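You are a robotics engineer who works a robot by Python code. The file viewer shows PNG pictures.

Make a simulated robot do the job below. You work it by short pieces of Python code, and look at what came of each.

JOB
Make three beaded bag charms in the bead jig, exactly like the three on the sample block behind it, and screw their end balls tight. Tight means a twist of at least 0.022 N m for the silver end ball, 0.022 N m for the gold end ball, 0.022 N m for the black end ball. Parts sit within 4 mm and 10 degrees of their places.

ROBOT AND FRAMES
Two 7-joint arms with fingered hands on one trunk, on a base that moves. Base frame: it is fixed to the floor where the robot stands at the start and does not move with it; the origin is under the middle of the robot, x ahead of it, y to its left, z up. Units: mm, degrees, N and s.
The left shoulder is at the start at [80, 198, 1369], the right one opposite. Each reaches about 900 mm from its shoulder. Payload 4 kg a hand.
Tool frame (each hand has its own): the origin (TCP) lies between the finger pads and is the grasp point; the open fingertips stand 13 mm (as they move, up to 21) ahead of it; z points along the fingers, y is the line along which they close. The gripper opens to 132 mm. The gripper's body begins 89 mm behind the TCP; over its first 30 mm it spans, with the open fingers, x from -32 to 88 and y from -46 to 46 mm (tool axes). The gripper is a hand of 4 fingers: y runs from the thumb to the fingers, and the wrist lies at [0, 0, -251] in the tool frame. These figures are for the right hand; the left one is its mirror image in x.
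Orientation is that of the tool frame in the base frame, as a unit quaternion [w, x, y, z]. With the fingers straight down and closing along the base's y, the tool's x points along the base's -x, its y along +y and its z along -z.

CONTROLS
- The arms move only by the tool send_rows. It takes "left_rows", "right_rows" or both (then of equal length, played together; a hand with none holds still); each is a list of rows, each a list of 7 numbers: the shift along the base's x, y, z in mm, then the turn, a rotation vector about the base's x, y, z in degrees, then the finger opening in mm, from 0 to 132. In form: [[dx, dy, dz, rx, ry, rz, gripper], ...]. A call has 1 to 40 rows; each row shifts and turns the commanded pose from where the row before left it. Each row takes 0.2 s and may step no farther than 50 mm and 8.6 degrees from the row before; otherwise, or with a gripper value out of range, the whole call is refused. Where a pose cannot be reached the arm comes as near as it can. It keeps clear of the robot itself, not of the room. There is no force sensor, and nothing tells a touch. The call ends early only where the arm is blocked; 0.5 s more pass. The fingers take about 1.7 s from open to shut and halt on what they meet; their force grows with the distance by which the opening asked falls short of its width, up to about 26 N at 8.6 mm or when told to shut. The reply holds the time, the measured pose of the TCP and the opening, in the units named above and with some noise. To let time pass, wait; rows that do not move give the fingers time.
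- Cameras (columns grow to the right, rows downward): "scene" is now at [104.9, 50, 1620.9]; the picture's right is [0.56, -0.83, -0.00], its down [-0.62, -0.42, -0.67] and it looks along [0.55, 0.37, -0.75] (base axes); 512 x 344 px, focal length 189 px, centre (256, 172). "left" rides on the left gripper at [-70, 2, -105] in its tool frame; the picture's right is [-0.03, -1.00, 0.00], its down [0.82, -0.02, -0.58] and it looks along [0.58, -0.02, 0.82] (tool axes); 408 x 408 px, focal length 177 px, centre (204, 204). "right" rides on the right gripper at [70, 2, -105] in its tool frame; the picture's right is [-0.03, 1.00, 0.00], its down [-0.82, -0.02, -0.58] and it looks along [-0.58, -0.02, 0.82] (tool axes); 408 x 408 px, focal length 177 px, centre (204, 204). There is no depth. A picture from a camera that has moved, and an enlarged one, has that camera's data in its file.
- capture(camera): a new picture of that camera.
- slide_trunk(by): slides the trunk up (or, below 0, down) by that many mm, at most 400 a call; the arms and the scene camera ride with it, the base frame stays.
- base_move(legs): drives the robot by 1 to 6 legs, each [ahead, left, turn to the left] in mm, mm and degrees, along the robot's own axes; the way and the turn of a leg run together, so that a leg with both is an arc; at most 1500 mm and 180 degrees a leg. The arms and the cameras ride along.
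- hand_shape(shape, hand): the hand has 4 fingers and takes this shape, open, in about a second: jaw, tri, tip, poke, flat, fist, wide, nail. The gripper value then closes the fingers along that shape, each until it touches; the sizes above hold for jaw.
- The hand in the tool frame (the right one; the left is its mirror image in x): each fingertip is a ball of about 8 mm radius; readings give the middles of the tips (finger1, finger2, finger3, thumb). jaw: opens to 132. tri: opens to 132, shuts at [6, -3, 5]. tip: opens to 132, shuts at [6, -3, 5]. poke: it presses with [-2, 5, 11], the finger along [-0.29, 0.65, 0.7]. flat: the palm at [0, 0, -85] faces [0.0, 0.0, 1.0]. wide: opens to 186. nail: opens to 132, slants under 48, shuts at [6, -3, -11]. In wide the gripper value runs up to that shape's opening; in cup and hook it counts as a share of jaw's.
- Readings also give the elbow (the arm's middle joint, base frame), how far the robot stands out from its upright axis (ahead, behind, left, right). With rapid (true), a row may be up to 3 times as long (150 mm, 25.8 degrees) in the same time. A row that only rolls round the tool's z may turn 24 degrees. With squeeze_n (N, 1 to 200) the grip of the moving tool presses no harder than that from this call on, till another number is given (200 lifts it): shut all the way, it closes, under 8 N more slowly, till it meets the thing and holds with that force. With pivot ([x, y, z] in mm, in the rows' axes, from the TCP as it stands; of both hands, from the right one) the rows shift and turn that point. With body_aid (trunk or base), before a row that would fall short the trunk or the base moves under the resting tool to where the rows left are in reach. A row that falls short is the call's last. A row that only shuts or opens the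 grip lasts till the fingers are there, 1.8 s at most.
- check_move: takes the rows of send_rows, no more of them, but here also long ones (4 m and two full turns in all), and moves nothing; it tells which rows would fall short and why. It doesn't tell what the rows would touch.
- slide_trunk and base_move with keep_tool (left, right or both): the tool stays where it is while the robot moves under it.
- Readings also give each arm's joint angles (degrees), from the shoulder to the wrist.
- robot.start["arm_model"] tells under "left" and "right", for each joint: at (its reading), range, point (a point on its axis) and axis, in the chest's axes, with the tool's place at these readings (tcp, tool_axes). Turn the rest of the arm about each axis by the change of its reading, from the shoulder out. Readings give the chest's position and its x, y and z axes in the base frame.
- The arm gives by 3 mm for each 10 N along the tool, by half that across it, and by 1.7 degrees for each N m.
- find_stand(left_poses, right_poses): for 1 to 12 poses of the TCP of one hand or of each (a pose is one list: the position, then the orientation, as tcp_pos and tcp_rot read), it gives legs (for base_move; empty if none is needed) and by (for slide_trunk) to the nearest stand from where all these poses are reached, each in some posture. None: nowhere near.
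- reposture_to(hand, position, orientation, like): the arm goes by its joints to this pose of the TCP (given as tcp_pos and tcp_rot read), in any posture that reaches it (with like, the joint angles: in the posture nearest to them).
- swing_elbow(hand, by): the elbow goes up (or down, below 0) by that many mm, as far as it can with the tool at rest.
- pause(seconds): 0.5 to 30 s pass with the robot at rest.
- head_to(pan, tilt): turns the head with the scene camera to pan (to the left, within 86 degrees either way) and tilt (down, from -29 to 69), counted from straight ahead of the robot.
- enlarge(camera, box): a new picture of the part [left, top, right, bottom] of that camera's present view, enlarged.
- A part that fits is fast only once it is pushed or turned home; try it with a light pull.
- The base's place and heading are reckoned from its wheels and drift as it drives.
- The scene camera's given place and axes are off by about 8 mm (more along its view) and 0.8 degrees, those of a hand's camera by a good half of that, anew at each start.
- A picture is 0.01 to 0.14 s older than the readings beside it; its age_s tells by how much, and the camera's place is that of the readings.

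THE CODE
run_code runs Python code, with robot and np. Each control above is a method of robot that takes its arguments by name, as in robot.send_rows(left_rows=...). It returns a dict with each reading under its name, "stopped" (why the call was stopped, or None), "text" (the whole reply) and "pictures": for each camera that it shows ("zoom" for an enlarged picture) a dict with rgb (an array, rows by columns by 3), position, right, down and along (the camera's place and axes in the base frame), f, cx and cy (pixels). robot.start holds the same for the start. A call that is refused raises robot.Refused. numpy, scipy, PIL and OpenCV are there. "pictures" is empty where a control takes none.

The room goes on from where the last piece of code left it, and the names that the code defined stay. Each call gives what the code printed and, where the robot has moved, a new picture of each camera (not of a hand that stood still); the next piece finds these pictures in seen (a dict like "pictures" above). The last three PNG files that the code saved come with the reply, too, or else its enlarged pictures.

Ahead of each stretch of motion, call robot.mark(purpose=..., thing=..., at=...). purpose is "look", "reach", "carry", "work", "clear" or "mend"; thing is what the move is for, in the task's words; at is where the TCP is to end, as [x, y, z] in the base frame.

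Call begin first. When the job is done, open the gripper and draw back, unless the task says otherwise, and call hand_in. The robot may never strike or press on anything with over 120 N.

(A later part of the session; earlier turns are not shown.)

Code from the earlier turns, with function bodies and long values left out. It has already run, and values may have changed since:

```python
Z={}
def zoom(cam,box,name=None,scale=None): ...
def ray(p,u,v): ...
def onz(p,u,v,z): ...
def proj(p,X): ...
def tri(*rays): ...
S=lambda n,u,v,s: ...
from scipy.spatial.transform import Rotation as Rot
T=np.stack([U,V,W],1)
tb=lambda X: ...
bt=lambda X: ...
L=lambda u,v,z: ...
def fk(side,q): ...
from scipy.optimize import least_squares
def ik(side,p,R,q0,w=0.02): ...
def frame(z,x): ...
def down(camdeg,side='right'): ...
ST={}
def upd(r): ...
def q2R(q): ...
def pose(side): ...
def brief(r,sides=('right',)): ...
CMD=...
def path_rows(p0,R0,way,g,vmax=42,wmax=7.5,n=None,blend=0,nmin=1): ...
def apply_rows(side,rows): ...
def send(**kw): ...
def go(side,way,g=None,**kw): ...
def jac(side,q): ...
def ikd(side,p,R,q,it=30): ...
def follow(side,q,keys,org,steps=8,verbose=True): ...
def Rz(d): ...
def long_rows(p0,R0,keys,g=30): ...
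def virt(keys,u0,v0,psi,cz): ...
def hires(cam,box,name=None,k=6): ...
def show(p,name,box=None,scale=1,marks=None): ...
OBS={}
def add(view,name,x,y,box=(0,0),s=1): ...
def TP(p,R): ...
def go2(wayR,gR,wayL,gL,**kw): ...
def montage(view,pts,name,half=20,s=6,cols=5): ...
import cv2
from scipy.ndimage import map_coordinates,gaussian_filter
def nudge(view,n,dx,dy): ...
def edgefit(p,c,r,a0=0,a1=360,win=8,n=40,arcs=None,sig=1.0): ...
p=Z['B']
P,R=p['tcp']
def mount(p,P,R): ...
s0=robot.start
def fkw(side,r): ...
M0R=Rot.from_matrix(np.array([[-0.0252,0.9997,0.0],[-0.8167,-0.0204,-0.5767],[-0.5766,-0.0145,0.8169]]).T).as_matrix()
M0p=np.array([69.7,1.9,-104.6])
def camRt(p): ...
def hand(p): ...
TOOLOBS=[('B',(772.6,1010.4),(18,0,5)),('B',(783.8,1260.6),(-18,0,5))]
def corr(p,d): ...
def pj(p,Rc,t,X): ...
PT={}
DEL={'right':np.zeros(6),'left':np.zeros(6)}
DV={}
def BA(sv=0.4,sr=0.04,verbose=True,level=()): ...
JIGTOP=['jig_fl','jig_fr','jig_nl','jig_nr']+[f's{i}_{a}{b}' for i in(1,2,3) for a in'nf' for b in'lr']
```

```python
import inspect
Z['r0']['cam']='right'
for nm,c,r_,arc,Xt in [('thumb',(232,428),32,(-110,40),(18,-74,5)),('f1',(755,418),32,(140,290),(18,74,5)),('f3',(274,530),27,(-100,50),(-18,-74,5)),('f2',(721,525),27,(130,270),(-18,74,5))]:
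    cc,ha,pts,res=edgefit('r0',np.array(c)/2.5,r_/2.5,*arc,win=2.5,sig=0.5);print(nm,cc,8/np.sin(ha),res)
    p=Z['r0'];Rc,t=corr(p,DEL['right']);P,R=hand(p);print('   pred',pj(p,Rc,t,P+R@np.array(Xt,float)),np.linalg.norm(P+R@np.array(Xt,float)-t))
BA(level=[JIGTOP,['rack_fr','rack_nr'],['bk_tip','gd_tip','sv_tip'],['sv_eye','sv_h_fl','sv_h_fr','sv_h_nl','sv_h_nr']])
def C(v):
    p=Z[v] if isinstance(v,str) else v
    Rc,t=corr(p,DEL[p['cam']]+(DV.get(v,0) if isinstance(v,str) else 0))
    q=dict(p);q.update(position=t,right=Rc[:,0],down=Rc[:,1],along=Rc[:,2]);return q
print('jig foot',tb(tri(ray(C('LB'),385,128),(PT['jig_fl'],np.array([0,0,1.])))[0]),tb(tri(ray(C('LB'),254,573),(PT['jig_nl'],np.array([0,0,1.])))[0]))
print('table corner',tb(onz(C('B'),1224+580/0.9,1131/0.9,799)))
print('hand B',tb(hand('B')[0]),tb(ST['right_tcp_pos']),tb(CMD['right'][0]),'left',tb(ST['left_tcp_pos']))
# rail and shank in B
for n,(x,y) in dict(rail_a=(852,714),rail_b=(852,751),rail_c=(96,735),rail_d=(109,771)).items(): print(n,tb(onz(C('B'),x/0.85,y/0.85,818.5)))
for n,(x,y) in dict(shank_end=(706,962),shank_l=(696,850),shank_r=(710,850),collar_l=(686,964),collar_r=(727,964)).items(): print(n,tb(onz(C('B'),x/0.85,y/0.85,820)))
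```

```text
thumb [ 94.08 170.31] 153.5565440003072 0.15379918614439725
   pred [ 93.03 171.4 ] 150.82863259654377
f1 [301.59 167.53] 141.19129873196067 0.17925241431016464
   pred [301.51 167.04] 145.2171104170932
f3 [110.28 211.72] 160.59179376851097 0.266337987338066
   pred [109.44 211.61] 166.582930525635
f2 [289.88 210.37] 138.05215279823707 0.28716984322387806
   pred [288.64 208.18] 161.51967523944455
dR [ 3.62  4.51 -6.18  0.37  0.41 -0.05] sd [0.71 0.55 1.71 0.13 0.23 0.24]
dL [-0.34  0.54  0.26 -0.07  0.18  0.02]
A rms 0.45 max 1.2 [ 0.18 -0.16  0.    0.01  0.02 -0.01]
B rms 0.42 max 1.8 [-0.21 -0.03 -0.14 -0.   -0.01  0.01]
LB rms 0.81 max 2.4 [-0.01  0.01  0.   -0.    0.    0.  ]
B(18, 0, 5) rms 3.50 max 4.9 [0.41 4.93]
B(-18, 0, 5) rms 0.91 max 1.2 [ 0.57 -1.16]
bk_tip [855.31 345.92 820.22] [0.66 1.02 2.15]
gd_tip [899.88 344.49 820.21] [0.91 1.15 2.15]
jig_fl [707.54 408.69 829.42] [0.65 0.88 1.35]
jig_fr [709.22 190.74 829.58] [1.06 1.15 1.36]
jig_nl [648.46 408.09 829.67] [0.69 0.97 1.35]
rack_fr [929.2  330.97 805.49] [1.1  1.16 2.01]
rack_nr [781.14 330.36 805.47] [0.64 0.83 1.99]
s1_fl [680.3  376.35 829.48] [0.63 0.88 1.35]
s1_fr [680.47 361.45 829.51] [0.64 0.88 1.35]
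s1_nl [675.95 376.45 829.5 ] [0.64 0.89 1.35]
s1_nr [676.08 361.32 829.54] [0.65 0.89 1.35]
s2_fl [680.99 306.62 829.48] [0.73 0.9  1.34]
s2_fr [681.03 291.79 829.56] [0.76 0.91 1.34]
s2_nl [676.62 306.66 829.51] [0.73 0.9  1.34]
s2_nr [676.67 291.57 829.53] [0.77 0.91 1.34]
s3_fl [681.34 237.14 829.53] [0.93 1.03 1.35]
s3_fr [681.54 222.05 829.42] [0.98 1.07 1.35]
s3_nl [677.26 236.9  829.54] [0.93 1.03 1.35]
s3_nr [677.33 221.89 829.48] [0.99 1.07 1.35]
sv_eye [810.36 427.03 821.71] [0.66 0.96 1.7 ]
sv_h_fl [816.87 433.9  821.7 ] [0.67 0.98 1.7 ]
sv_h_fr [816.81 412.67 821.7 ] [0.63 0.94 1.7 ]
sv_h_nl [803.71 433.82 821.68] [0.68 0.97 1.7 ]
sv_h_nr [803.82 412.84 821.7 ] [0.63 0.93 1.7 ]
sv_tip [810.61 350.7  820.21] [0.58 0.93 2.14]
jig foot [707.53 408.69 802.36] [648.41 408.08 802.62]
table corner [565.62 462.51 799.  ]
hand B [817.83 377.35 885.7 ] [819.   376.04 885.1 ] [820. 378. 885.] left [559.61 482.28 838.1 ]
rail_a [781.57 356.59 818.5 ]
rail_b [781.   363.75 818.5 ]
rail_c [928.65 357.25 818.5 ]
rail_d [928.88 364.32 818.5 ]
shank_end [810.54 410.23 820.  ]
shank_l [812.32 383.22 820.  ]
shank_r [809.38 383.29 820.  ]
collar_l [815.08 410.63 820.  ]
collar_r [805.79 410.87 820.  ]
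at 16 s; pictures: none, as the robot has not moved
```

```python
PIN=np.array([18,0,5.])
def sync():
    p=robot.capture(camera='right')['pictures']['right'];P,R=hand(p);CMD['right'][0]=P;CMD['right'][1]=R
    return tb(P+R@PIN),T.T@R
def PP(pin,R):
    """table-frame pinch point and orientation -> base-frame TCP pose"""
    return TP(np.array(pin,float)-R@PIN,R)
def chk(rows):
    t=robot.check_move(right_rows=rows)['text'];ok='every row is in reach' in t
    if not ok: print(t)
    return ok
def mv(way,g=None,mark=None,settle=0.5,**kw):
    sync();sk={k:kw.pop(k) for k in ('squeeze_n',) if k in kw}
    w=[PP(*x) for x in way]
    rows=path_rows(*CMD['right'][:2],w,CMD['right'][2] if g is None else g,**kw)
    if not chk(rows): raise RuntimeError('not in reach')
    if mark: robot.mark(purpose=mark[0],thing=mark[1],at=[float(x) for x in w[-1][0]])
    r=send(right_rows=rows,**sk)
    if settle: r=upd(robot.pause(seconds=settle))
    p,R=sync()
    print('t',r['clock'],'rows',len(rows),'pinch',p,'err',p-way[-1][0],'rot err',np.degrees(Rot.from_matrix(R@way[-1][1].T).as_rotvec()),'open',r['right_opening'],'q',r['right_joint angles'])
    if 'short' in r['text']: print(r['text'])
    return r
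al=np.radians(40)
RPICK=frame([0,np.sin(al),-np.cos(al)],[0,-1,0])
RPUT=Rz(0.45)@frame([np.cos(al),0,-np.sin(al)],[0,0,1])
sync()
keys=[([810.5,378,820.2],RPICK),([810.5,378,900],RPICK),([678,369,930],RPUT),([678,369,868],RPUT),([678,369,940],RPUT),([900,376,880],RPICK),([900,376,820],RPICK),([900,376,900],RPICK),([679,229,930],RPUT),([679,229,865],RPUT)]
print(robot.check_move(right_rows=long_rows(*CMD['right'][:2],[PP(*k) for k in keys]))['text'])
pre=np.array([810.5,378,820.2])-RPICK[:,2]*10+[0,0,14]
r=mv([(pre,RPICK)],g=16,mark=('reach','silver rod'))
p=hires('right',[68,0,408,272],'C');show('C','C1',(300,300,1400,1500),0.9)
```

```text
right hand would fall short: row 1, 2, 3, 6, 7, 8, 9 (row 1: joint 5 at its end (1 is at the shoulder); short by 19.0 mm and 15.0 degrees; another posture of the arm reaches the last pose; with body_aid the robot looks for a place from which the rows are in reach)
right fingertips at the last pose, as now bent (base frame): [[549.0, 455.0, 864.0], [527.0, 446.0, 837.0], [512.0, 481.0, 837.0], [534.0, 490.0, 864.0]]
right hand would fall short: row 5, 6 (row 5: joint 5 at its end (1 is at the shoulder); short by 5.0 mm and 6.0 degrees; another posture of the arm reaches the last pose; with body_aid the robot looks for a place from which the rows are in reach)
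right fingertips at the last pose, as now bent (base frame): [[590.0, 647.0, 841.0], [580.0, 673.0, 864.0], [615.0, 687.0, 864.0], [625.0, 662.0, 841.0]]
Traceback (most recent call last):
  File "code27", line 32, in <module>
    r=mv([(pre,RPICK)],g=16,mark=('reach','silver rod'))
  File "code27", line 17, in mv
    if not chk(rows): raise RuntimeError('not in reach')
                      ^^^^^^^^^^^^^^^^^^^^^^^^^^^^^^^^^^
RuntimeError: not in reach
at 16 s; pictures: scene
```

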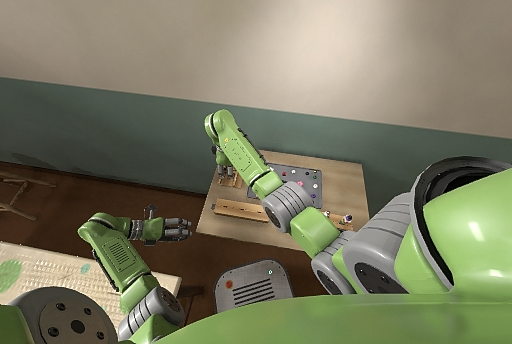

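```python
def chest(dz=0):
    return np.array(ST['chest position'])+[0,0,dz],np.array(ST['chest axes']).T
def ikT(pin,R,q=None,dz=0,side='right',it=60):
    P,RR=PP(pin,R);c,Cm=chest(dz)
    return ikd(side,Cm.T@(P-c),Cm.T@RR,ST[side+'_joint angles'] if q is None else q,it=it)
def RP(a): a=np.radians(a);return frame([0,np.sin(a),-np.cos(a)],[0,-1,0])
def RU(a): a=np.radians(a);return Rz(0.45)@frame([np.cos(a),0,-np.sin(a)],[0,0,1])
for dz in (0,-80,-150):
  for a in (20,25,30,40):
    out=[]
    for pin,R in (([810.5,378,820.2],RP(a)),([900,376,820.2],RP(a)),([678,369,868],RU(a)),([679,229,868],RU(a))):
        q,e=ikT(pin,R,dz=dz);out.append('%s e%.0f'%(np.round(q).astype(int),e))
    print(dz,a,*out)
for a in (20,24,28,32):
    for u in (810.5,900):
        print(a,u,robot.check_move(right_rows=long_rows(*CMD['right'][:2],[PP([u,378,840],RP(a)),PP([u,378,820],RP(a))]))['text'][:130].split('\n')[0])
```

```text
0 20 [-16  -3  38  67 161 107   8] e0 [ -9  17  24  57 163 105   2] e0 [-75 -25  66  32  75 113 -17] e0 [-81 -53  61  65  72 122 -21] e0
0 25 [-14   0  25  79 164 107   7] e7 [ -7  21  10  70 164 105   0] e21 [-74 -28  69  35  80 111 -19] e0 [-79 -53  57  74  76 120 -24] e0
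0 30 [-11   5  10  91 164 106   6] e34 [ -4  23   0  78 164 104  -1] e49 [-72 -31  71  39  85 110 -22] e0 [-77 -53  53  82  81 119 -28] e0
0 40 [ -6   6   0 100 164 100   3] e99 [  0  21  -3  84 164 101  -5] e110 [-68 -34  73  48  95 109 -30] e0 [-70 -51  47  95  91 116 -36] e0
-80 20 [-16  -7  53  65 154 121   3] e0 [ -9  12  41  54 157 118  -2] e0 [-75 -34  76  43  70 120 -32] e0 [-81 -53  52  90  62 133 -43] e0
-80 25 [-14  -7  48  72 159 119   4] e0 [ -7  12  36  61 162 117  -3] e0 [-74 -36  76  48  75 120 -36] e0 [-79 -52  50  96  66 132 -47] e0
-80 30 [-11  -4  36  83 164 118   3] e0 [ -5  16  20  76 164 118  -3] e12 [-72 -37  76  53  79 120 -40] e0 [-77 -52  49 102  71 132 -50] e0
-80 40 [ -6   8   2 108 164 115   3] e59 [  0  23  -3  93 164 114  -4] e73 [-68 -37  76  61  87 122 -48] e0 [-70 -51  48 109  80 131 -57] e0
-150 20 [-16  -8  67  59 147 132  -2] e0 [ -9  11  54  49 151 128  -7] e0 [-75 -36  77  57  64 127 -49] e0 [-81 -51  50 105  52 141 -63] e0
-150 25 [-14  -9  62  68 153 130  -1] e0 [ -7  10  50  56 156 127  -6] e0 [-74 -37  77  61  68 128 -53] e0 [-79 -52  51 108  56 142 -66] e0
-150 30 [-11  -9  56  75 159 128   0] e0 [ -5  10  44  64 162 126  -6] e0 [-72 -37  77  64  71 130 -57] e0 [-77 -52  53 111  60 142 -69] e0
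-150 40 [ -6   6  17 106 164 128   1] e21 [  0  23   6  95 164 126  -5] e39 [-68 -36  79  68  78 134 -65] e0 [-70 -54  58 114  68 144 -76] e0
20 810.5 every row is in reach
20 900 every row is in reach
24 810.5 every row is in reach
24 900 right hand would fall short: row 2 (row 2: joint 3, 5 at its end (1 is at the shoulder); short by 12.0 mm and 1.0 degrees; another
28 810.5 right hand would fall short: row 2 (row 2: joint 5 at its end (1 is at the shoulder); short by 18.0 mm and 2.0 degrees; another po
28 900 right hand would fall short: row 1, 2 (row 1: joint 5 at its end (1 is at the shoulder); short by 17.0 mm and 5.0 degrees; another
32 810.5 right hand would fall short: row 1, 2 (row 1: joint 5 at its end (1 is at the shoulder); short by 7.0 mm and 7.0 degrees; another 
32 900 right hand would fall short: row 1, 2 (row 1: joint 5 at its end (1 is at the shoulder); short by 19.0 mm and 7.0 degrees; another
at 16 s; pictures: scene
```

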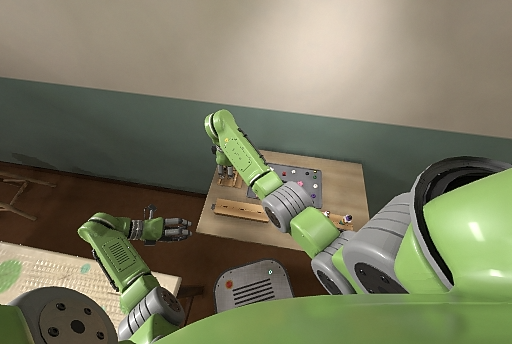

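```python
PIN=np.array([-18,0,5.])
RPICK=down(270);RPUT=RU(0)
sync()
keys=[([810.5,380,820.2],RPICK),([810.5,380,900],RPICK),([678,369,915],RPUT),([678,369,868],RPUT),([650,369,920],RPUT),([900,384,880],RPICK),([900,384,820],RPICK),([900,384,900],RPICK),([679,229,915],RPUT),([679,229,865],RPUT)]
print(robot.check_move(right_rows=long_rows(*CMD['right'][:2],[PP(*k) for k in keys]))['text'])
r=mv([([810.5,380,838],RPICK)],g=14,mark=('reach','silver rod'))
print(r['right_fingertips'])
p=hires('right',[68,0,408,272],'C');show('C','C1',(300,300,1400,1600),0.9)
```

```text
every row is in reach
right fingertips at the last pose, as now bent (base frame): [[549.0, 455.0, 900.0], [549.0, 455.0, 864.0], [534.0, 490.0, 864.0], [534.0, 490.0, 900.0]]
t 17.7 rows 2 pinch [811.1  379.47 837.17] err [ 0.6  -0.53 -0.83] rot err [-0.09 -0.06  0.09] open 14.2 q [-20.8, -2.6, 59.1, 40.3, 139.4, 119.3, 5.4]
[[18.3, 14.7, 5.1], [-17.8, 15.7, 5.4], [-17.9, -14.8, 4.5], [17.6, -14.5, 5.9]]
at 18 s; pictures: scene, right, C1.png
```

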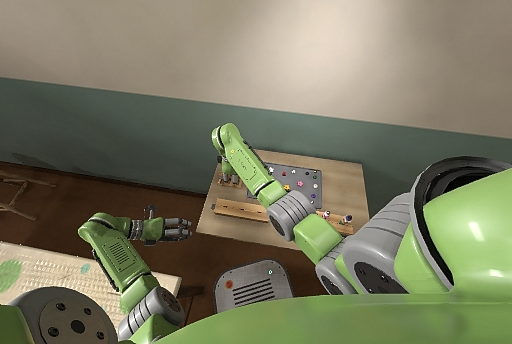

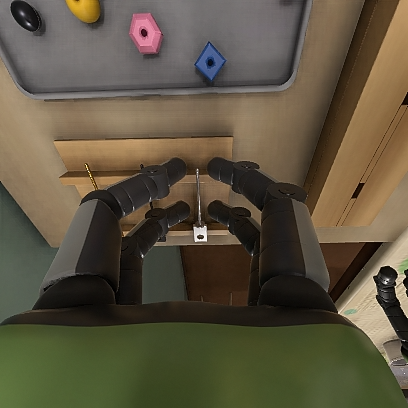

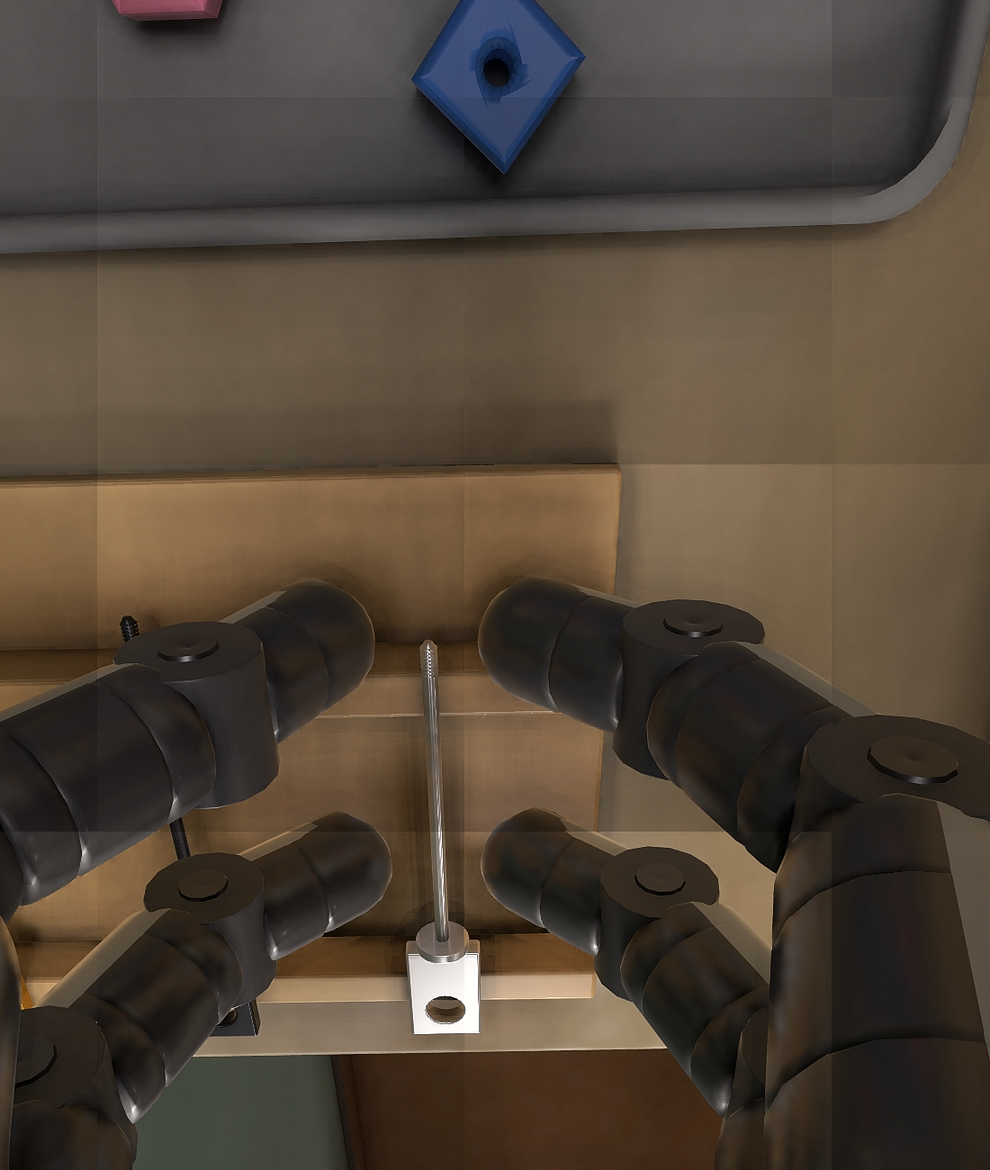

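```python
def pred(view,names):
    c=C(view);H,Wd=c['rgb'].shape[:2];o={}
    for n in names:
        uv=proj(c,PT[n])
        if 10<uv[0]<Wd-10 and 10<uv[1]<H-10 and (PT[n]-c['position'])@c['along']>0:o[n]=tuple(uv)
    return o
o=pred('C',[n for n in PT if n!='gd_tip']);OBS['C']=o;montage('C',o,'mC');print(list(o))
def tipfit(view,opening):
    c=C(view);P,R=hand(view);out={}
    for nm,x,s,arc in (('thumb',18,-1,(-100,50)),('f1',18,1,(125,280)),('f3',-18,-1,(-95,45)),('f2',-18,1,(130,275))):
        X=P+R@np.array([x,s*(opening/2+8),5]);uv=proj(c,X);r_=c['f']*8/((X-c['position'])@c['along'])
        cc,ha,pts,res=edgefit(view,uv,r_*0.97,*arc);out[nm]=cc
        o_,d=ray(c,*cc);Xt=R.T@(o_+d*np.linalg.norm(X-o_)-P);print(nm,cc-uv,'dist',round(8/np.sin(ha),1),round(np.linalg.norm(X-o_),1),'tool',Xt)
    return out
t=tipfit('C',14.2)
```

```text
['bk_tip', 'jig_fl', 'jig_nl', 'rack_nr', 's1_fl', 's1_fr', 's1_nl', 's1_nr', 's2_fl', 'sv_eye', 'sv_h_fl', 'sv_h_fr', 'sv_h_nl', 'sv_h_nr', 'sv_tip']
thumb [ 9.12 -3.2 ] dist 139.9 129.7 tool [ 18.25 -14.03   5.29]
f1 [-5.28 -3.29] dist 135.7 128.4 tool [18.34 14.48  5.2 ]
f3 [-1.62  3.55] dist 140.7 147.7 tool [-18.37 -15.33   4.68]
f2 [1.99 3.07] dist 142.3 146.6 tool [-18.33  15.36   4.73]
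at 18 s; pictures: mC.png
```

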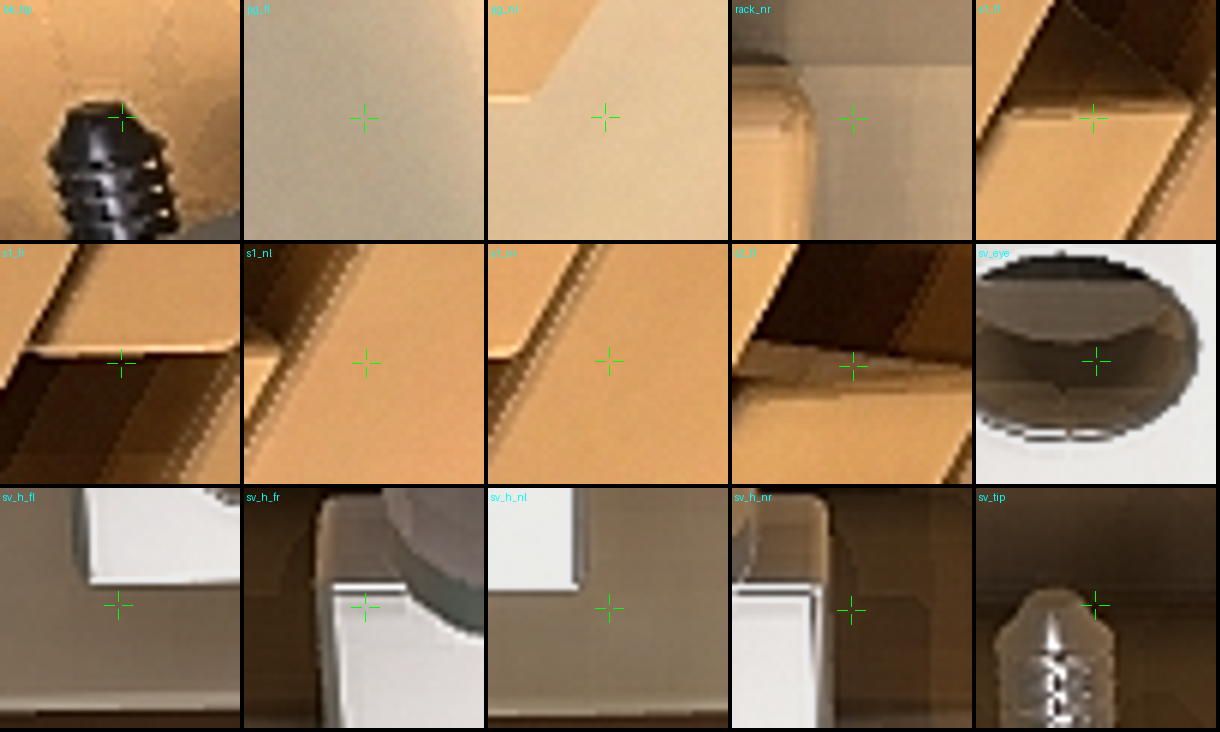

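```python
def nudges(view,**kw):
    for n,d in kw.items():
        if d is None: OBS[view].pop(n,None)
        else: nudge(view,n,*d)
nudges('C',bk_tip=(-25,-13),jig_fl=None,jig_nl=(-72,-17),rack_nr=(-47,-36),s1_fl=(-93,-5),s1_fr=(-93,-13),s1_nl=(-86,-11),s1_nr=(-87,-9),s2_fl=None,sv_eye=(-34,-14),sv_h_fl=(-30,-23),sv_h_fr=(-34,-19),sv_h_nl=(-31,-20),sv_h_nr=(-31,-22),sv_tip=(-40,-11))
TOOLOBS+=[('C',tuple((t['thumb']+t['f1'])/2),(18,0,5)),('C',tuple((t['f3']+t['f2'])/2),(-18,0,5))]
LEV=[JIGTOP,['rack_fr','rack_nr'],['bk_tip','gd_tip','sv_tip'],['sv_eye','sv_h_fl','sv_h_fr','sv_h_nl','sv_h_nr']]
BA(level=LEV,sv=0.8,sr=0.08)
def truehand(view):
    """hand pose with the per-view correction of the fit"""
    p=Z[view];Rc,t=corr(p,DEL[p['cam']]+DV.get(view,0));R0,t0=corr(p,DEL[p['cam']]);P,R=hand(p)
    dR=Rc@R0.T;return t+dR@(P-t0),dR@R
P,R=truehand('C');print('pinch',tb(P+R@PIN),'tcp reading',tb(ST['right_tcp_pos']),'cam-tcp',tb(hand('C')[0]))
```

```text
dR [ 3.69  4.27 -4.66  0.31  0.35 -0.14] sd [0.63 0.45 1.65 0.14 0.24 0.25]
dL [-2.2  -0.35  0.1  -0.07  0.18 -0.06]
A rms 0.51 max 1.5 [ 0.79 -0.29  0.11  0.02  0.04  0.02]
B rms 0.52 max 2.5 [-0.73 -0.38 -0.   -0.   -0.05  0.01]
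LB rms 0.87 max 2.4 [-0.14 -0.03  0.01 -0.    0.01 -0.  ]
C rms 0.48 max 1.7 [ 0.18  0.09 -0.78  0.01  0.02 -0.04]
B(18, 0, 5) rms 2.33 max 3.2 [0.8 3.2]
B(-18, 0, 5) rms 0.62 max 0.9 [ 0.86 -0.19]
C(18, 0, 5) rms 1.58 max 1.6 [-1.64  1.52]
C(-18, 0, 5) rms 1.65 max 2.3 [ 0.02 -2.33]
bk_tip [856.22 346.62 818.35] [0.73 1.07 1.89]
gd_tip [900.91 345.21 818.33] [0.91 1.17 1.9 ]
jig_fl [708.27 409.5  827.22] [0.85 1.04 1.56]
jig_fr [710.01 191.13 827.38] [1.13 1.28 1.56]
jig_nl [649.03 408.78 827.53] [0.96 1.12 1.55]
rack_fr [931.39 331.89 801.87] [1.19 1.25 2.09]
rack_nr [781.8  330.9  801.85] [0.77 0.96 2.07]
s1_fl [681.03 377.17 827.29] [0.84 1.03 1.55]
s1_fr [681.17 362.1  827.3 ] [0.83 1.02 1.55]
s1_nl [676.62 377.17 827.33] [0.85 1.03 1.55]
s1_nr [676.73 361.98 827.38] [0.85 1.02 1.55]
s2_fl [681.68 307.22 827.3 ] [0.87 1.03 1.55]
s2_fr [681.72 292.37 827.37] [0.89 1.04 1.55]
s2_nl [677.3  307.26 827.33] [0.88 1.03 1.55]
s2_nr [677.36 292.15 827.35] [0.91 1.05 1.55]
s3_fl [682.05 237.62 827.35] [1.02 1.17 1.56]
s3_fr [682.27 222.49 827.24] [1.06 1.21 1.56]
s3_nl [677.97 237.37 827.36] [1.03 1.18 1.56]
s3_nr [678.05 222.34 827.3 ] [1.07 1.22 1.56]
sv_eye [811.18 427.8  820.06] [0.75 1.12 1.74]
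sv_h_fl [817.65 434.59 819.99] [0.76 1.14 1.74]
sv_h_fr [817.64 413.37 820.01] [0.72 1.08 1.74]
sv_h_nl [804.47 434.52 819.99] [0.77 1.14 1.74]
sv_h_nr [804.56 413.48 819.98] [0.73 1.08 1.74]
sv_tip [811.46 351.37 818.33] [0.68 1.01 1.89]
pinch [810.85 379.09 837.85] tcp reading [812.07 361.48 842.1 ] cam-tcp [811.12 361.48 842.2 ]
at 18 s; pictures: none, as the robot has not moved
```

```python
_ls=least_squares
PRI={'mu':np.array([0,0,-6.2,0,0,0]),'sd':np.array([3,3,0.8,0.4,0.4,0.4])}
def BA(sv=0.7,sr=0.06,verbose=False,level=None):
    level=LEV if level is None else level
    views=list(OBS);names=[n for n in sorted({n for v in views for n in OBS[v]}) if sum(n in OBS[v] for v in views)>=2]
    x0=[DEL['right'],DEL['left']]+[DV.get(v,np.zeros(6)) for v in views]
    for n in names: x0.append(PT[n] if n in PT else tri(*[ray(C(v),*OBS[v][n]) for v in views if n in OBS[v]])[0])
    x0=np.concatenate(x0);nv=len(views);ix={n:i for i,n in enumerate(names)}
    ob={v:([ix[n] for n in OBS[v] if n in ix],np.array([OBS[v][n] for n in OBS[v] if n in ix])) for v in views}
    CR={v:camRt(Z[v]) for v in set(views)|{t[0] for t in TOOLOBS}};HD={t[0]:hand(t[0]) for t in TOOLOBS}
    def cr(v,d):
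        Rc,t=CR[v];return Rc@cv2.Rodrigues(np.radians(d[3:]))[0],t+Rc@d[:3]
    def f(x,parts=False):
        D={'right':x[:6],'left':x[6:12]};X=x[12+6*nv:].reshape(-1,3);res=[];pv={}
        for i,v in enumerate(views):
            d=x[12+6*i:18+6*i];p=Z[v];Rc,t=cr(v,D[p['cam']]+d)
            if len(ob[v][0]):
                e=pj(p,Rc,t,X[ob[v][0]])-ob[v][1];pv[v]=e;res.append(e.ravel()/1.0)
            res.append(d/([sv]*3+[sr]*3))
        for v,uv,Xt in TOOLOBS:
            p=Z[v];Rc,t=cr(v,D['right']);P,R=HD[v];e=pj(p,Rc,t,P+R@np.array(Xt,float))-uv;pv[v+str(Xt)]=e[None];res.append(e/4)
        for grp in level:
            zz=X[[ix[n] for n in grp if n in ix],2];res.append((zz-zz.mean())/0.2)
        res+=[(x[:6]-PRI['mu'])/PRI['sd'],x[6:12]/([3]*3+[0.4]*3)]
        return pv if parts else np.concatenate(res)
    s=least_squares(f,x0,loss='soft_l1',f_scale=1.5,max_nfev=25);x=s.x
    Cv=np.linalg.inv(s.jac.T@s.jac);sd=np.sqrt(np.diag(Cv))
    DEL['right'],DEL['left']=x[:6],x[6:12]
    for i,v in enumerate(views):DV[v]=x[12+6*i:18+6*i]
    for n in names:PT[n]=x[12+6*nv:].reshape(-1,3)[ix[n]]
    print('dR',x[:6],'sd',sd[:6],'dL',x[6:12])
    for v,e in f(x,True).items():
        if v in DV: print(v,'rms %.2f max %.1f'%(np.sqrt((e**2).mean()),np.abs(e).max()),DV[v])
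    if verbose:
        for n in names:
            if verbose is True or n in verbose: print(n,tb(PT[n]),sd[12+6*nv+3*ix[n]:][:3])
BA(verbose=['sv_tip','sv_eye','bk_tip','gd_tip','s1_nl','rack_nr'])
P,R=truehand('C');pc=tb(P+R@PIN);print('pinch',pc)
tip,eye=tb(PT['sv_tip']),tb(PT['sv_eye'])-[0,0,1.5]
g=tip+(eye-tip)*(380-tip[1])/(eye[1]-tip[1]);print(g)
now,_=sync()
r=mv([(now+g-pc+[0,0,0.4],RPICK)],g=14,nmin=3)
p=hires('right',[136,136,272,272],'D');show('D','D1')
```

```text
dR [ 3.85  4.4  -6.18  0.3   0.3  -0.15] sd [0.57 0.45 0.73 0.13 0.21 0.24] dL [-1.38  0.19 -0.05 -0.1   0.18 -0.04]
A rms 0.50 max 1.5 [ 0.54 -0.11  0.09  0.    0.02  0.01]
B rms 0.53 max 2.5 [-0.65 -0.34  0.12  0.   -0.04  0.02]
LB rms 0.87 max 2.4 [-0.07  0.01 -0.   -0.    0.   -0.  ]
C rms 0.48 max 1.7 [ 0.29  0.06 -0.64  0.    0.02 -0.03]
bk_tip [856.14 346.02 819.32] [0.64 0.82 1.43]
gd_tip [900.92 344.6  819.3 ] [0.8  0.94 1.44]
rack_nr [781.61 330.29 802.87] [0.7  0.68 1.69]
s1_nl [676.32 376.65 828.3 ] [0.77 0.82 1.12]
sv_eye [811.05 427.28 821.1 ] [0.68 0.9  1.23]
sv_tip [811.3  350.79 819.3 ] [0.6  0.74 1.43]
pinch [810.74 379.15 837.72]
[811.2  380.   819.42]
t 19.0 rows 3 pinch [812.04 380.93 819.59] err [0.48 0.61 0.32] rot err [-0.01 -0.04 -0.05] open 14.3 q [-20.8, -1.4, 55.8, 40.1, 141.3, 115.9, 7.4]
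at 19 s; pictures: scene, right, D1.png
```

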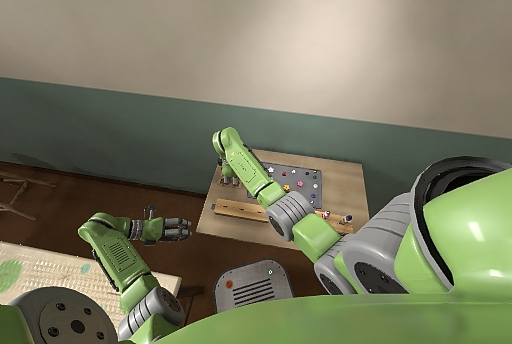

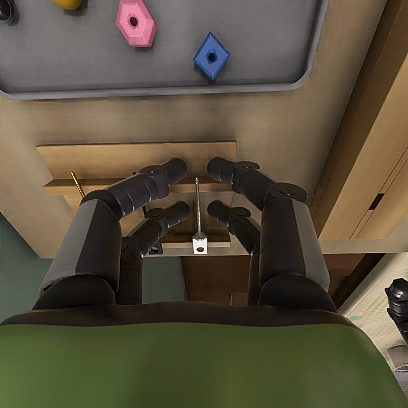

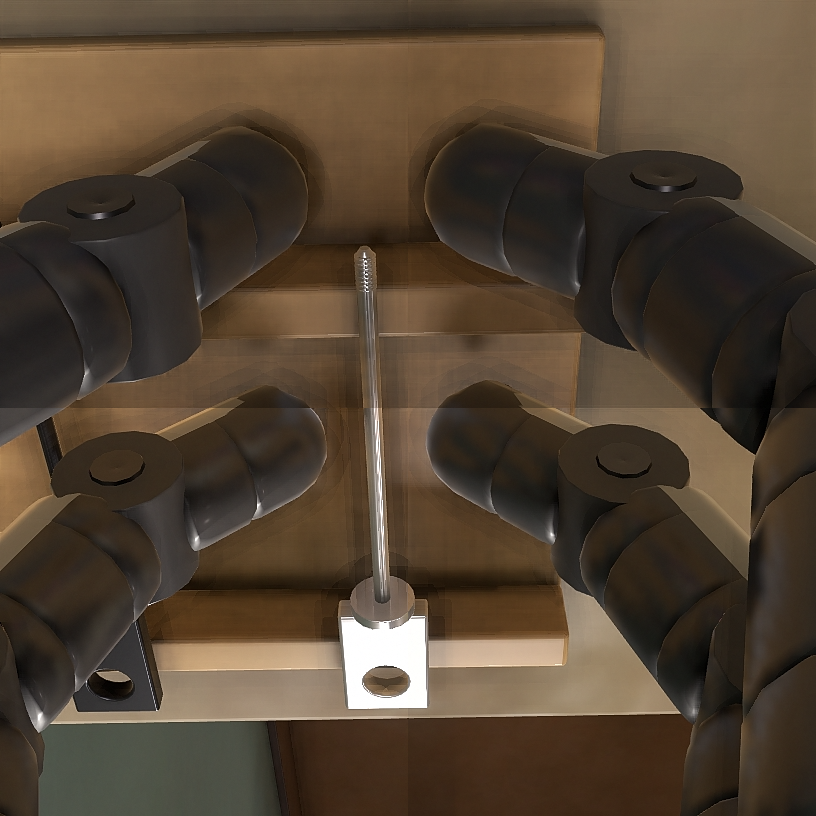

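```python
def pnp(view,obs,sv=0.8,sr=0.08,verbose=True):
    p=Z[view];X=np.array([PT[n] for n in obs]);uv=np.array([obs[n] for n in obs],float)
    f=lambda d:np.r_[(pj(p,*corr(p,DEL[p['cam']]+d),X)-uv).ravel(),d/([sv]*3+[sr]*3)]
    s=least_squares(f,np.zeros(6),loss='soft_l1',f_scale=1.5);DV[view]=s.x
    if verbose: print('pnp',view,s.x,'rms %.2f max %.1f'%(np.sqrt((s.fun[:-6]**2).mean()),np.abs(s.fun[:-6]).max()))
pnp('D',dict(sv_tip=(365,249),sv_h_fr=(340,614),sv_h_nr=(427,613),sv_h_nl=(427,707),sv_h_fl=(348,708),sv_eye=(386,681),rack_nr=(603,35)))
P,R=truehand('D');pc=tb(P+R@PIN);print(pc,g)
def grip(g,n=1,settle=0.5,**kw):
    r=send(right_rows=[[0,0,0,0,0,0,g]]*n,**kw);print('t',r['clock'],'open',r['right_opening'],r['right_fingertips'])
    if settle:
        r=upd(robot.pause(seconds=settle));print('t',r['clock'],'open',r['right_opening'],r['right_fingertips'])
    return r
if np.abs(pc-g)[[0,2]].max()<1.0:
    r=grip(0,squeeze_n=14)
    p=hires('right',[136,136,272,272],'E');show('E','E1')
```

```text
pnp D [ 0.95 -0.51 -1.1  -0.01  0.06 -0.12] rms 1.50 max 3.6
[810.91 379.92 820.2 ] [811.2  380.   819.42]
t 20.1 open 0.0 [[18.2, 6.8, 4.2], [-17.9, 6.3, 4.4], [-18.2, -8.2, 4.7], [17.9, -5.8, 5.1]]
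t 20.6 open 0.0 [[17.6, 5.3, 4.4], [-18.5, 1.7, 3.6], [-17.7, -5.3, 2.8], [18.0, -4.4, 3.6]]
at 21 s; pictures: scene, right, E1.png
```

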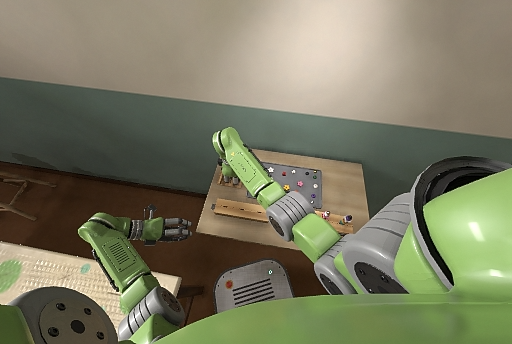

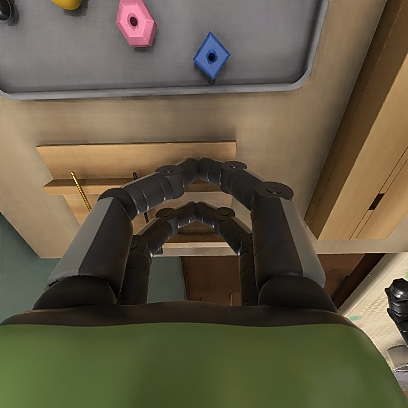

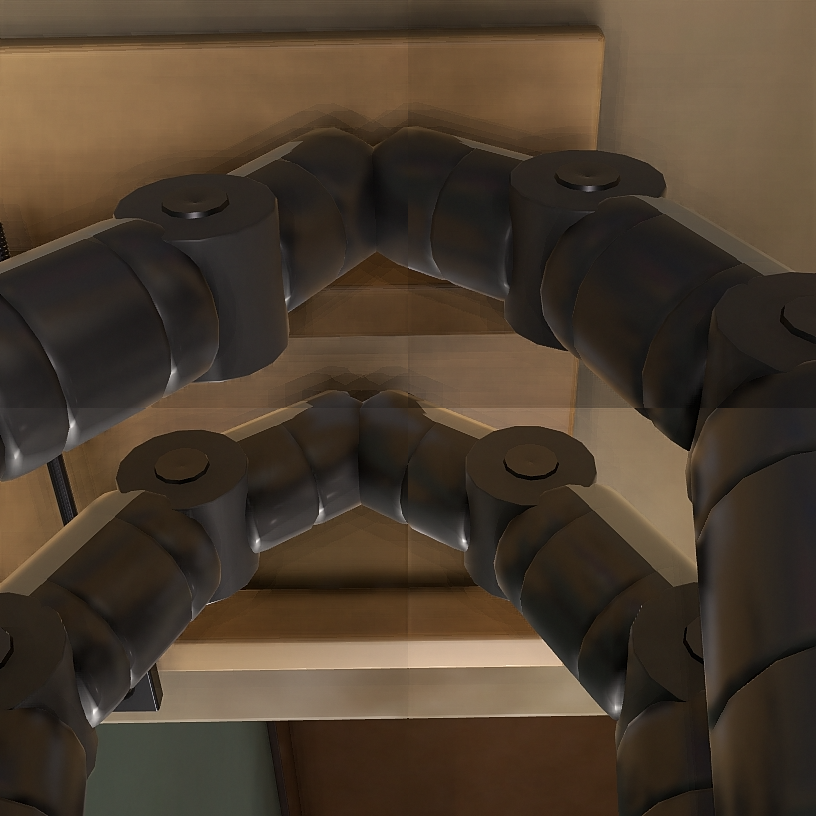

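```python
p=hires('right',[0,0,408,340],'F');show('F','F1',scale=0.5)
p=hires('scene',[190,135,370,260],'SF');show('SF','SF1',scale=0.9)
a=zoom('left',[0,0,408,408],'lF',2.5)
```

```text
tile off 1 0 -0.10000000000002274 0.0 1132.8
tile off 0 1 0.30000000000001137 -0.19999999999998863 1132.4
tile off 1 1 -0.20000000000004547 -0.19999999999998863 1132.4
tile off 2 1 -0.7000000000000455 -0.19999999999998863 1132.4
tile off 1 2 -0.10000000000002274 -0.2999999999999545 1132.8
at 22 s; pictures: F1.png, SF1.png, lF.png
```

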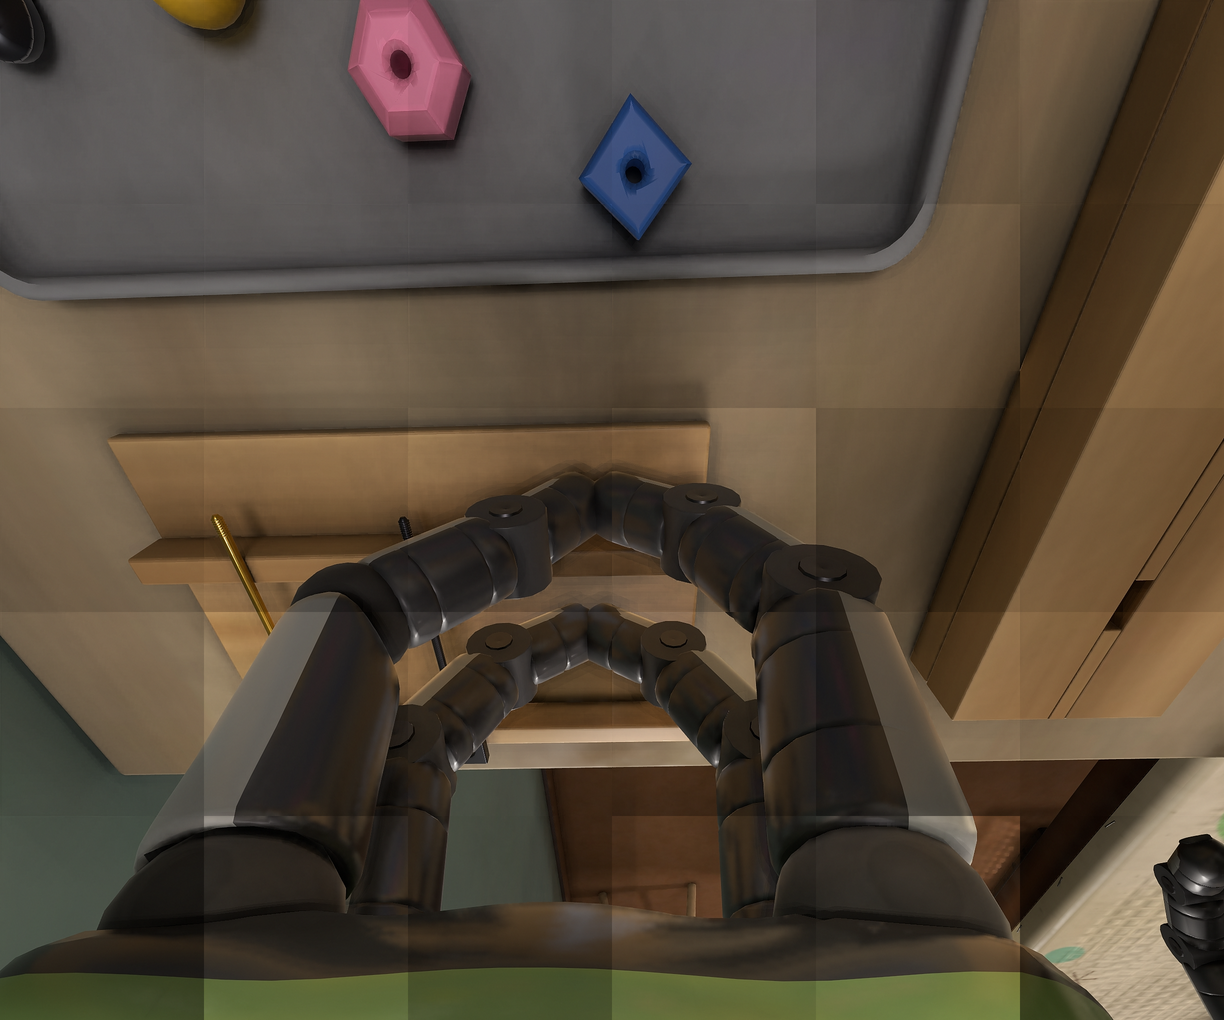

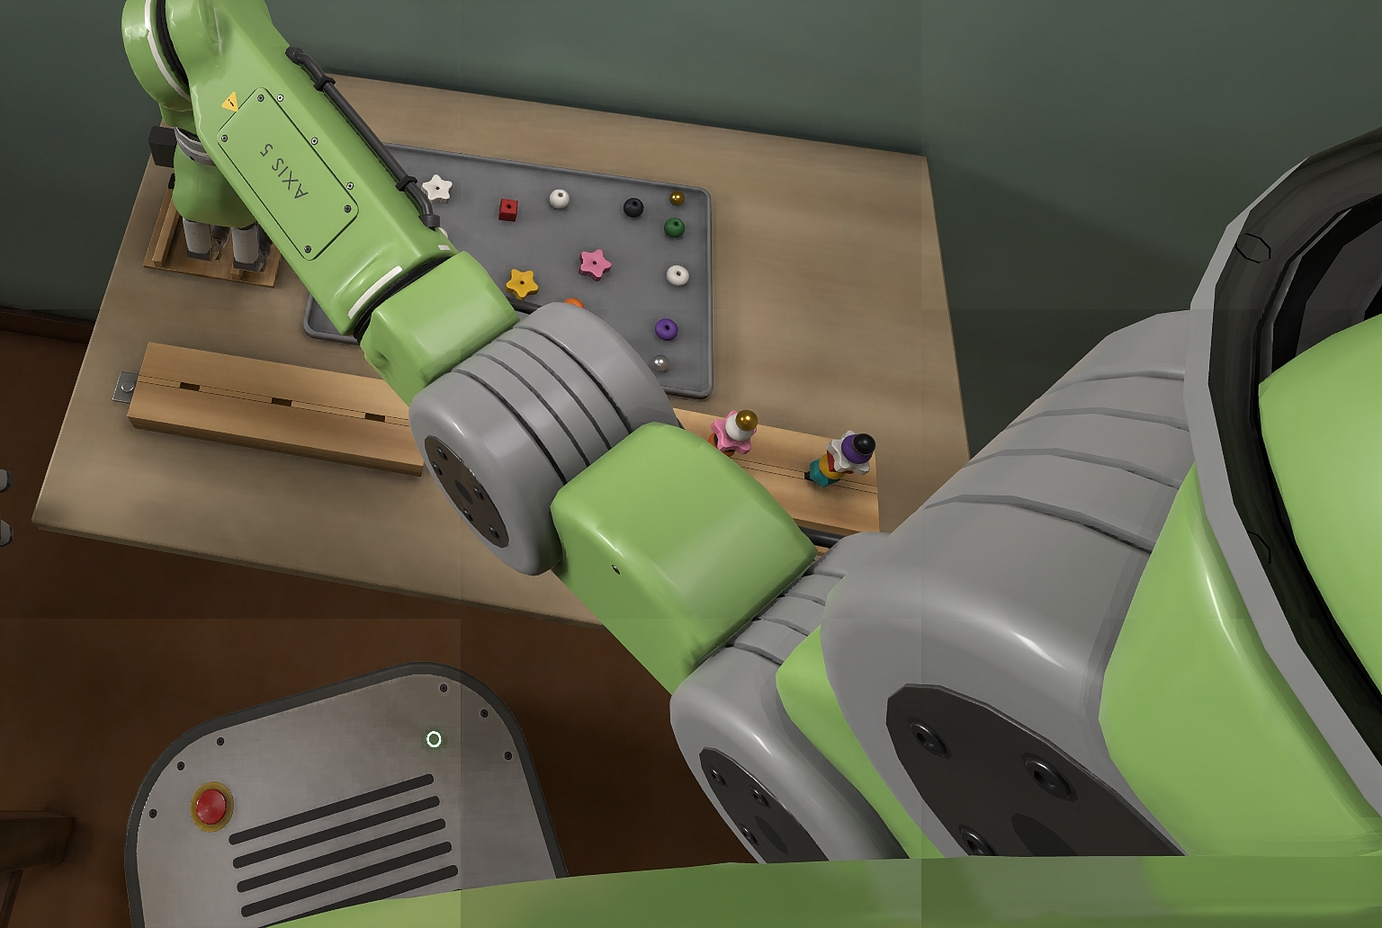

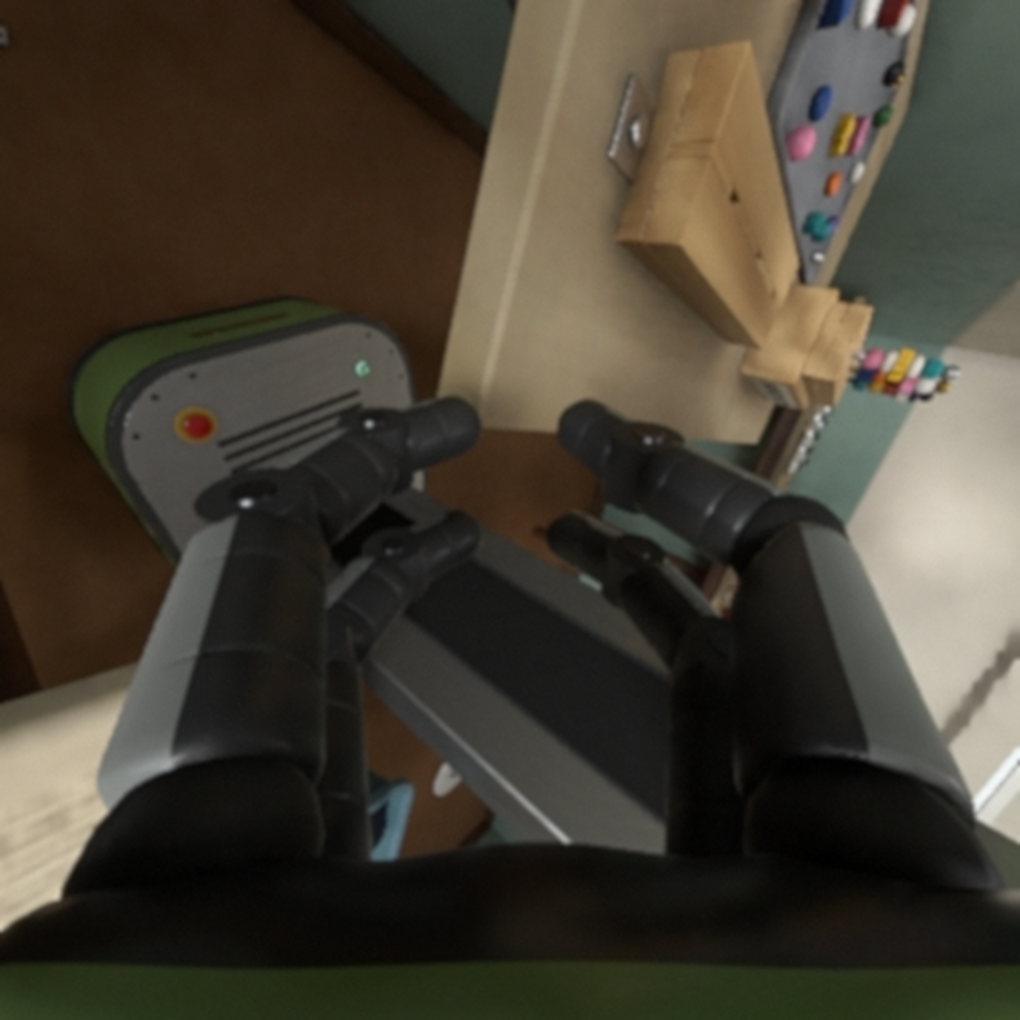

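```python
a=zoom('left',[0,0,68,68],'lG',2)
p=hires('scene',[0,130,256,300],'SG',k=4);show('SG','SG1',scale=1.2)
print(tb(onz(a,20,90,0)))
```

```text
[780.84 464.39   0.  ]
at 22 s; pictures: lG.png, SG1.png
```

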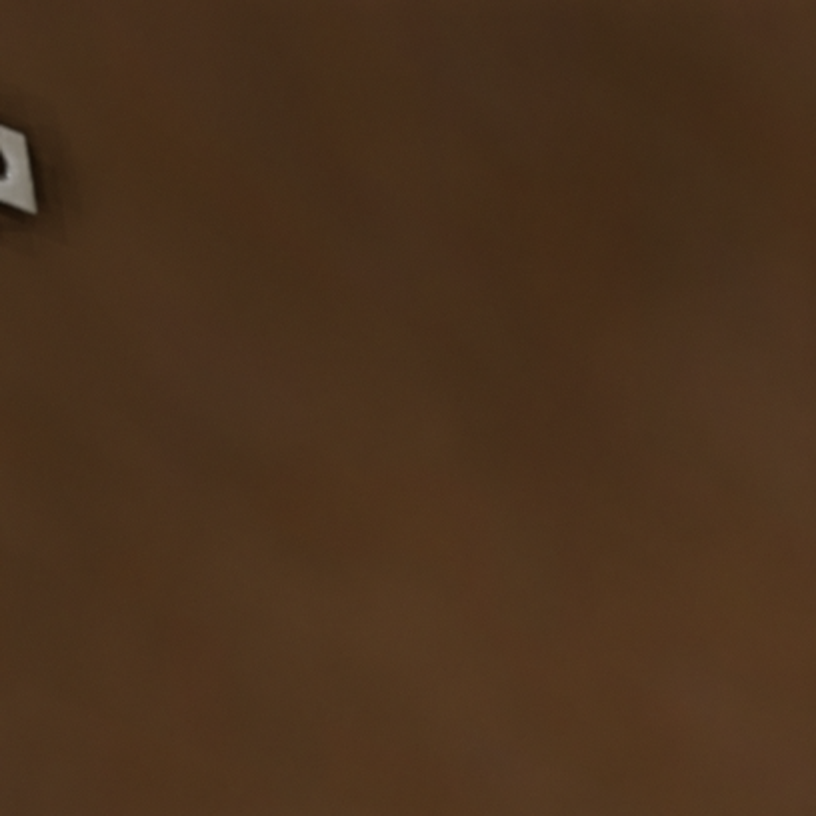

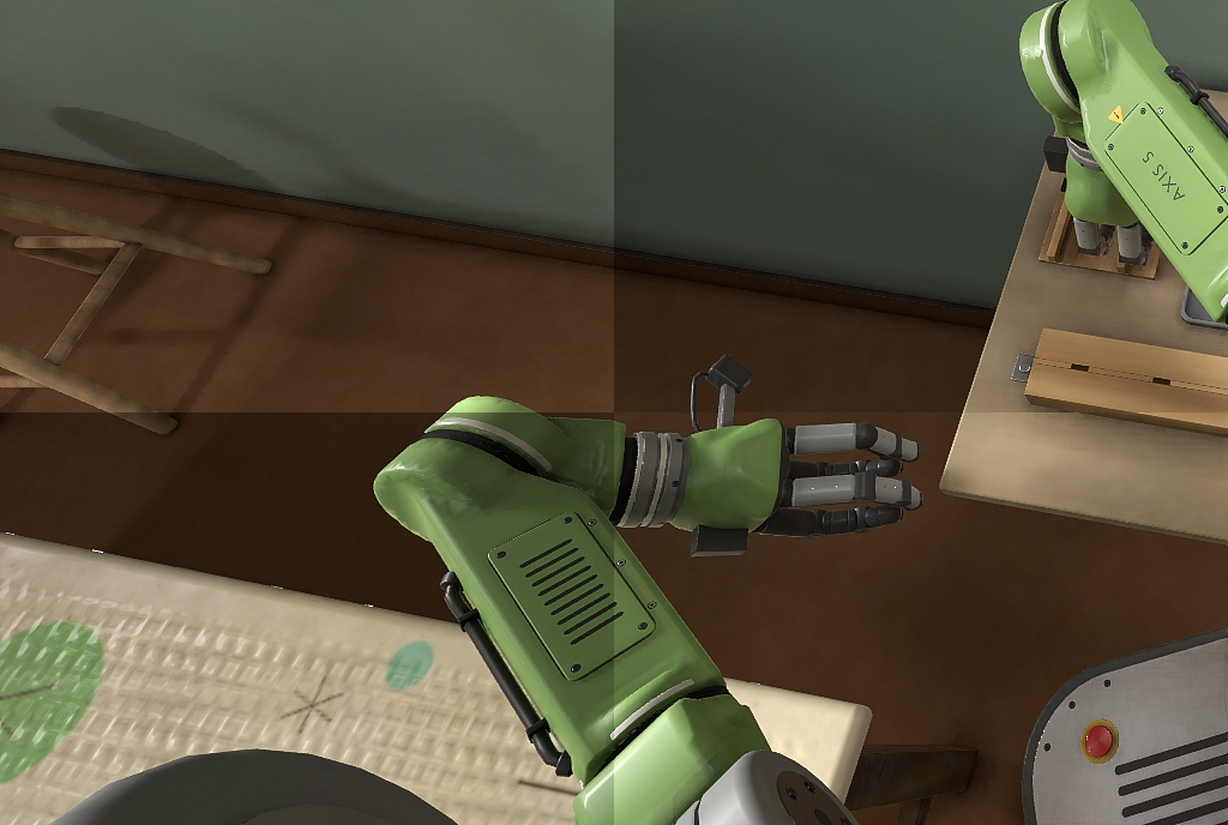

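```python
cD=C('D')
for n,uv in dict(fl=(77,711),nl=(159,710),eye=(110,683)).items(): print(n,tb(onz(cD,*uv,821.0)))
cA=C('A');print('gold eye',tb(onz(cA,*OBS['A']['gd_eye'],821)))
for n,uv in dict(hr_a=(566,638),hr_b=(566,664),tr_a=(580,283),tr_b=(580,332)).items(): print(n,tb(onz(cD,*uv,818)))
now,_=sync()
r=mv([(now+[0,0,17],RPICK),([856.2,411,838],RPICK)],g=23,mark=('reach','black rod'),squeeze_n=8,vmax=25,blend=0.3)
print(r['right_fingertips'])
p=hires('right',[68,0,408,272],'G');show('G','G1',(300,500,1400,1600),1)
```

```text
fl [862.71 434.   821.  ]
nl [849.04 434.03 821.  ]
eye [855.99 427.2  821.  ]
gold eye [900.83 427.11 821.  ]
hr_a [781.87 421.43 818.  ]
hr_b [781.47 427.58 818.  ]
tr_a [784.39 356.82 818.  ]
tr_b [783.85 364.04 818.  ]
t 24.3 rows 5 pinch [857.6  410.1  840.06] err [ 1.4  -0.9   2.06] rot err [-0.03 -0.08  0.05] open 23.1 q [-19.6, 14.1, 47.6, 31.9, 142.1, 114.4, 6.9]
[[18.7, 18.0, 5.5], [-18.3, 19.0, 4.5], [-18.0, -19.8, 4.7], [18.2, -20.5, 3.9]]
at 24 s; pictures: scene, right, G1.png
```

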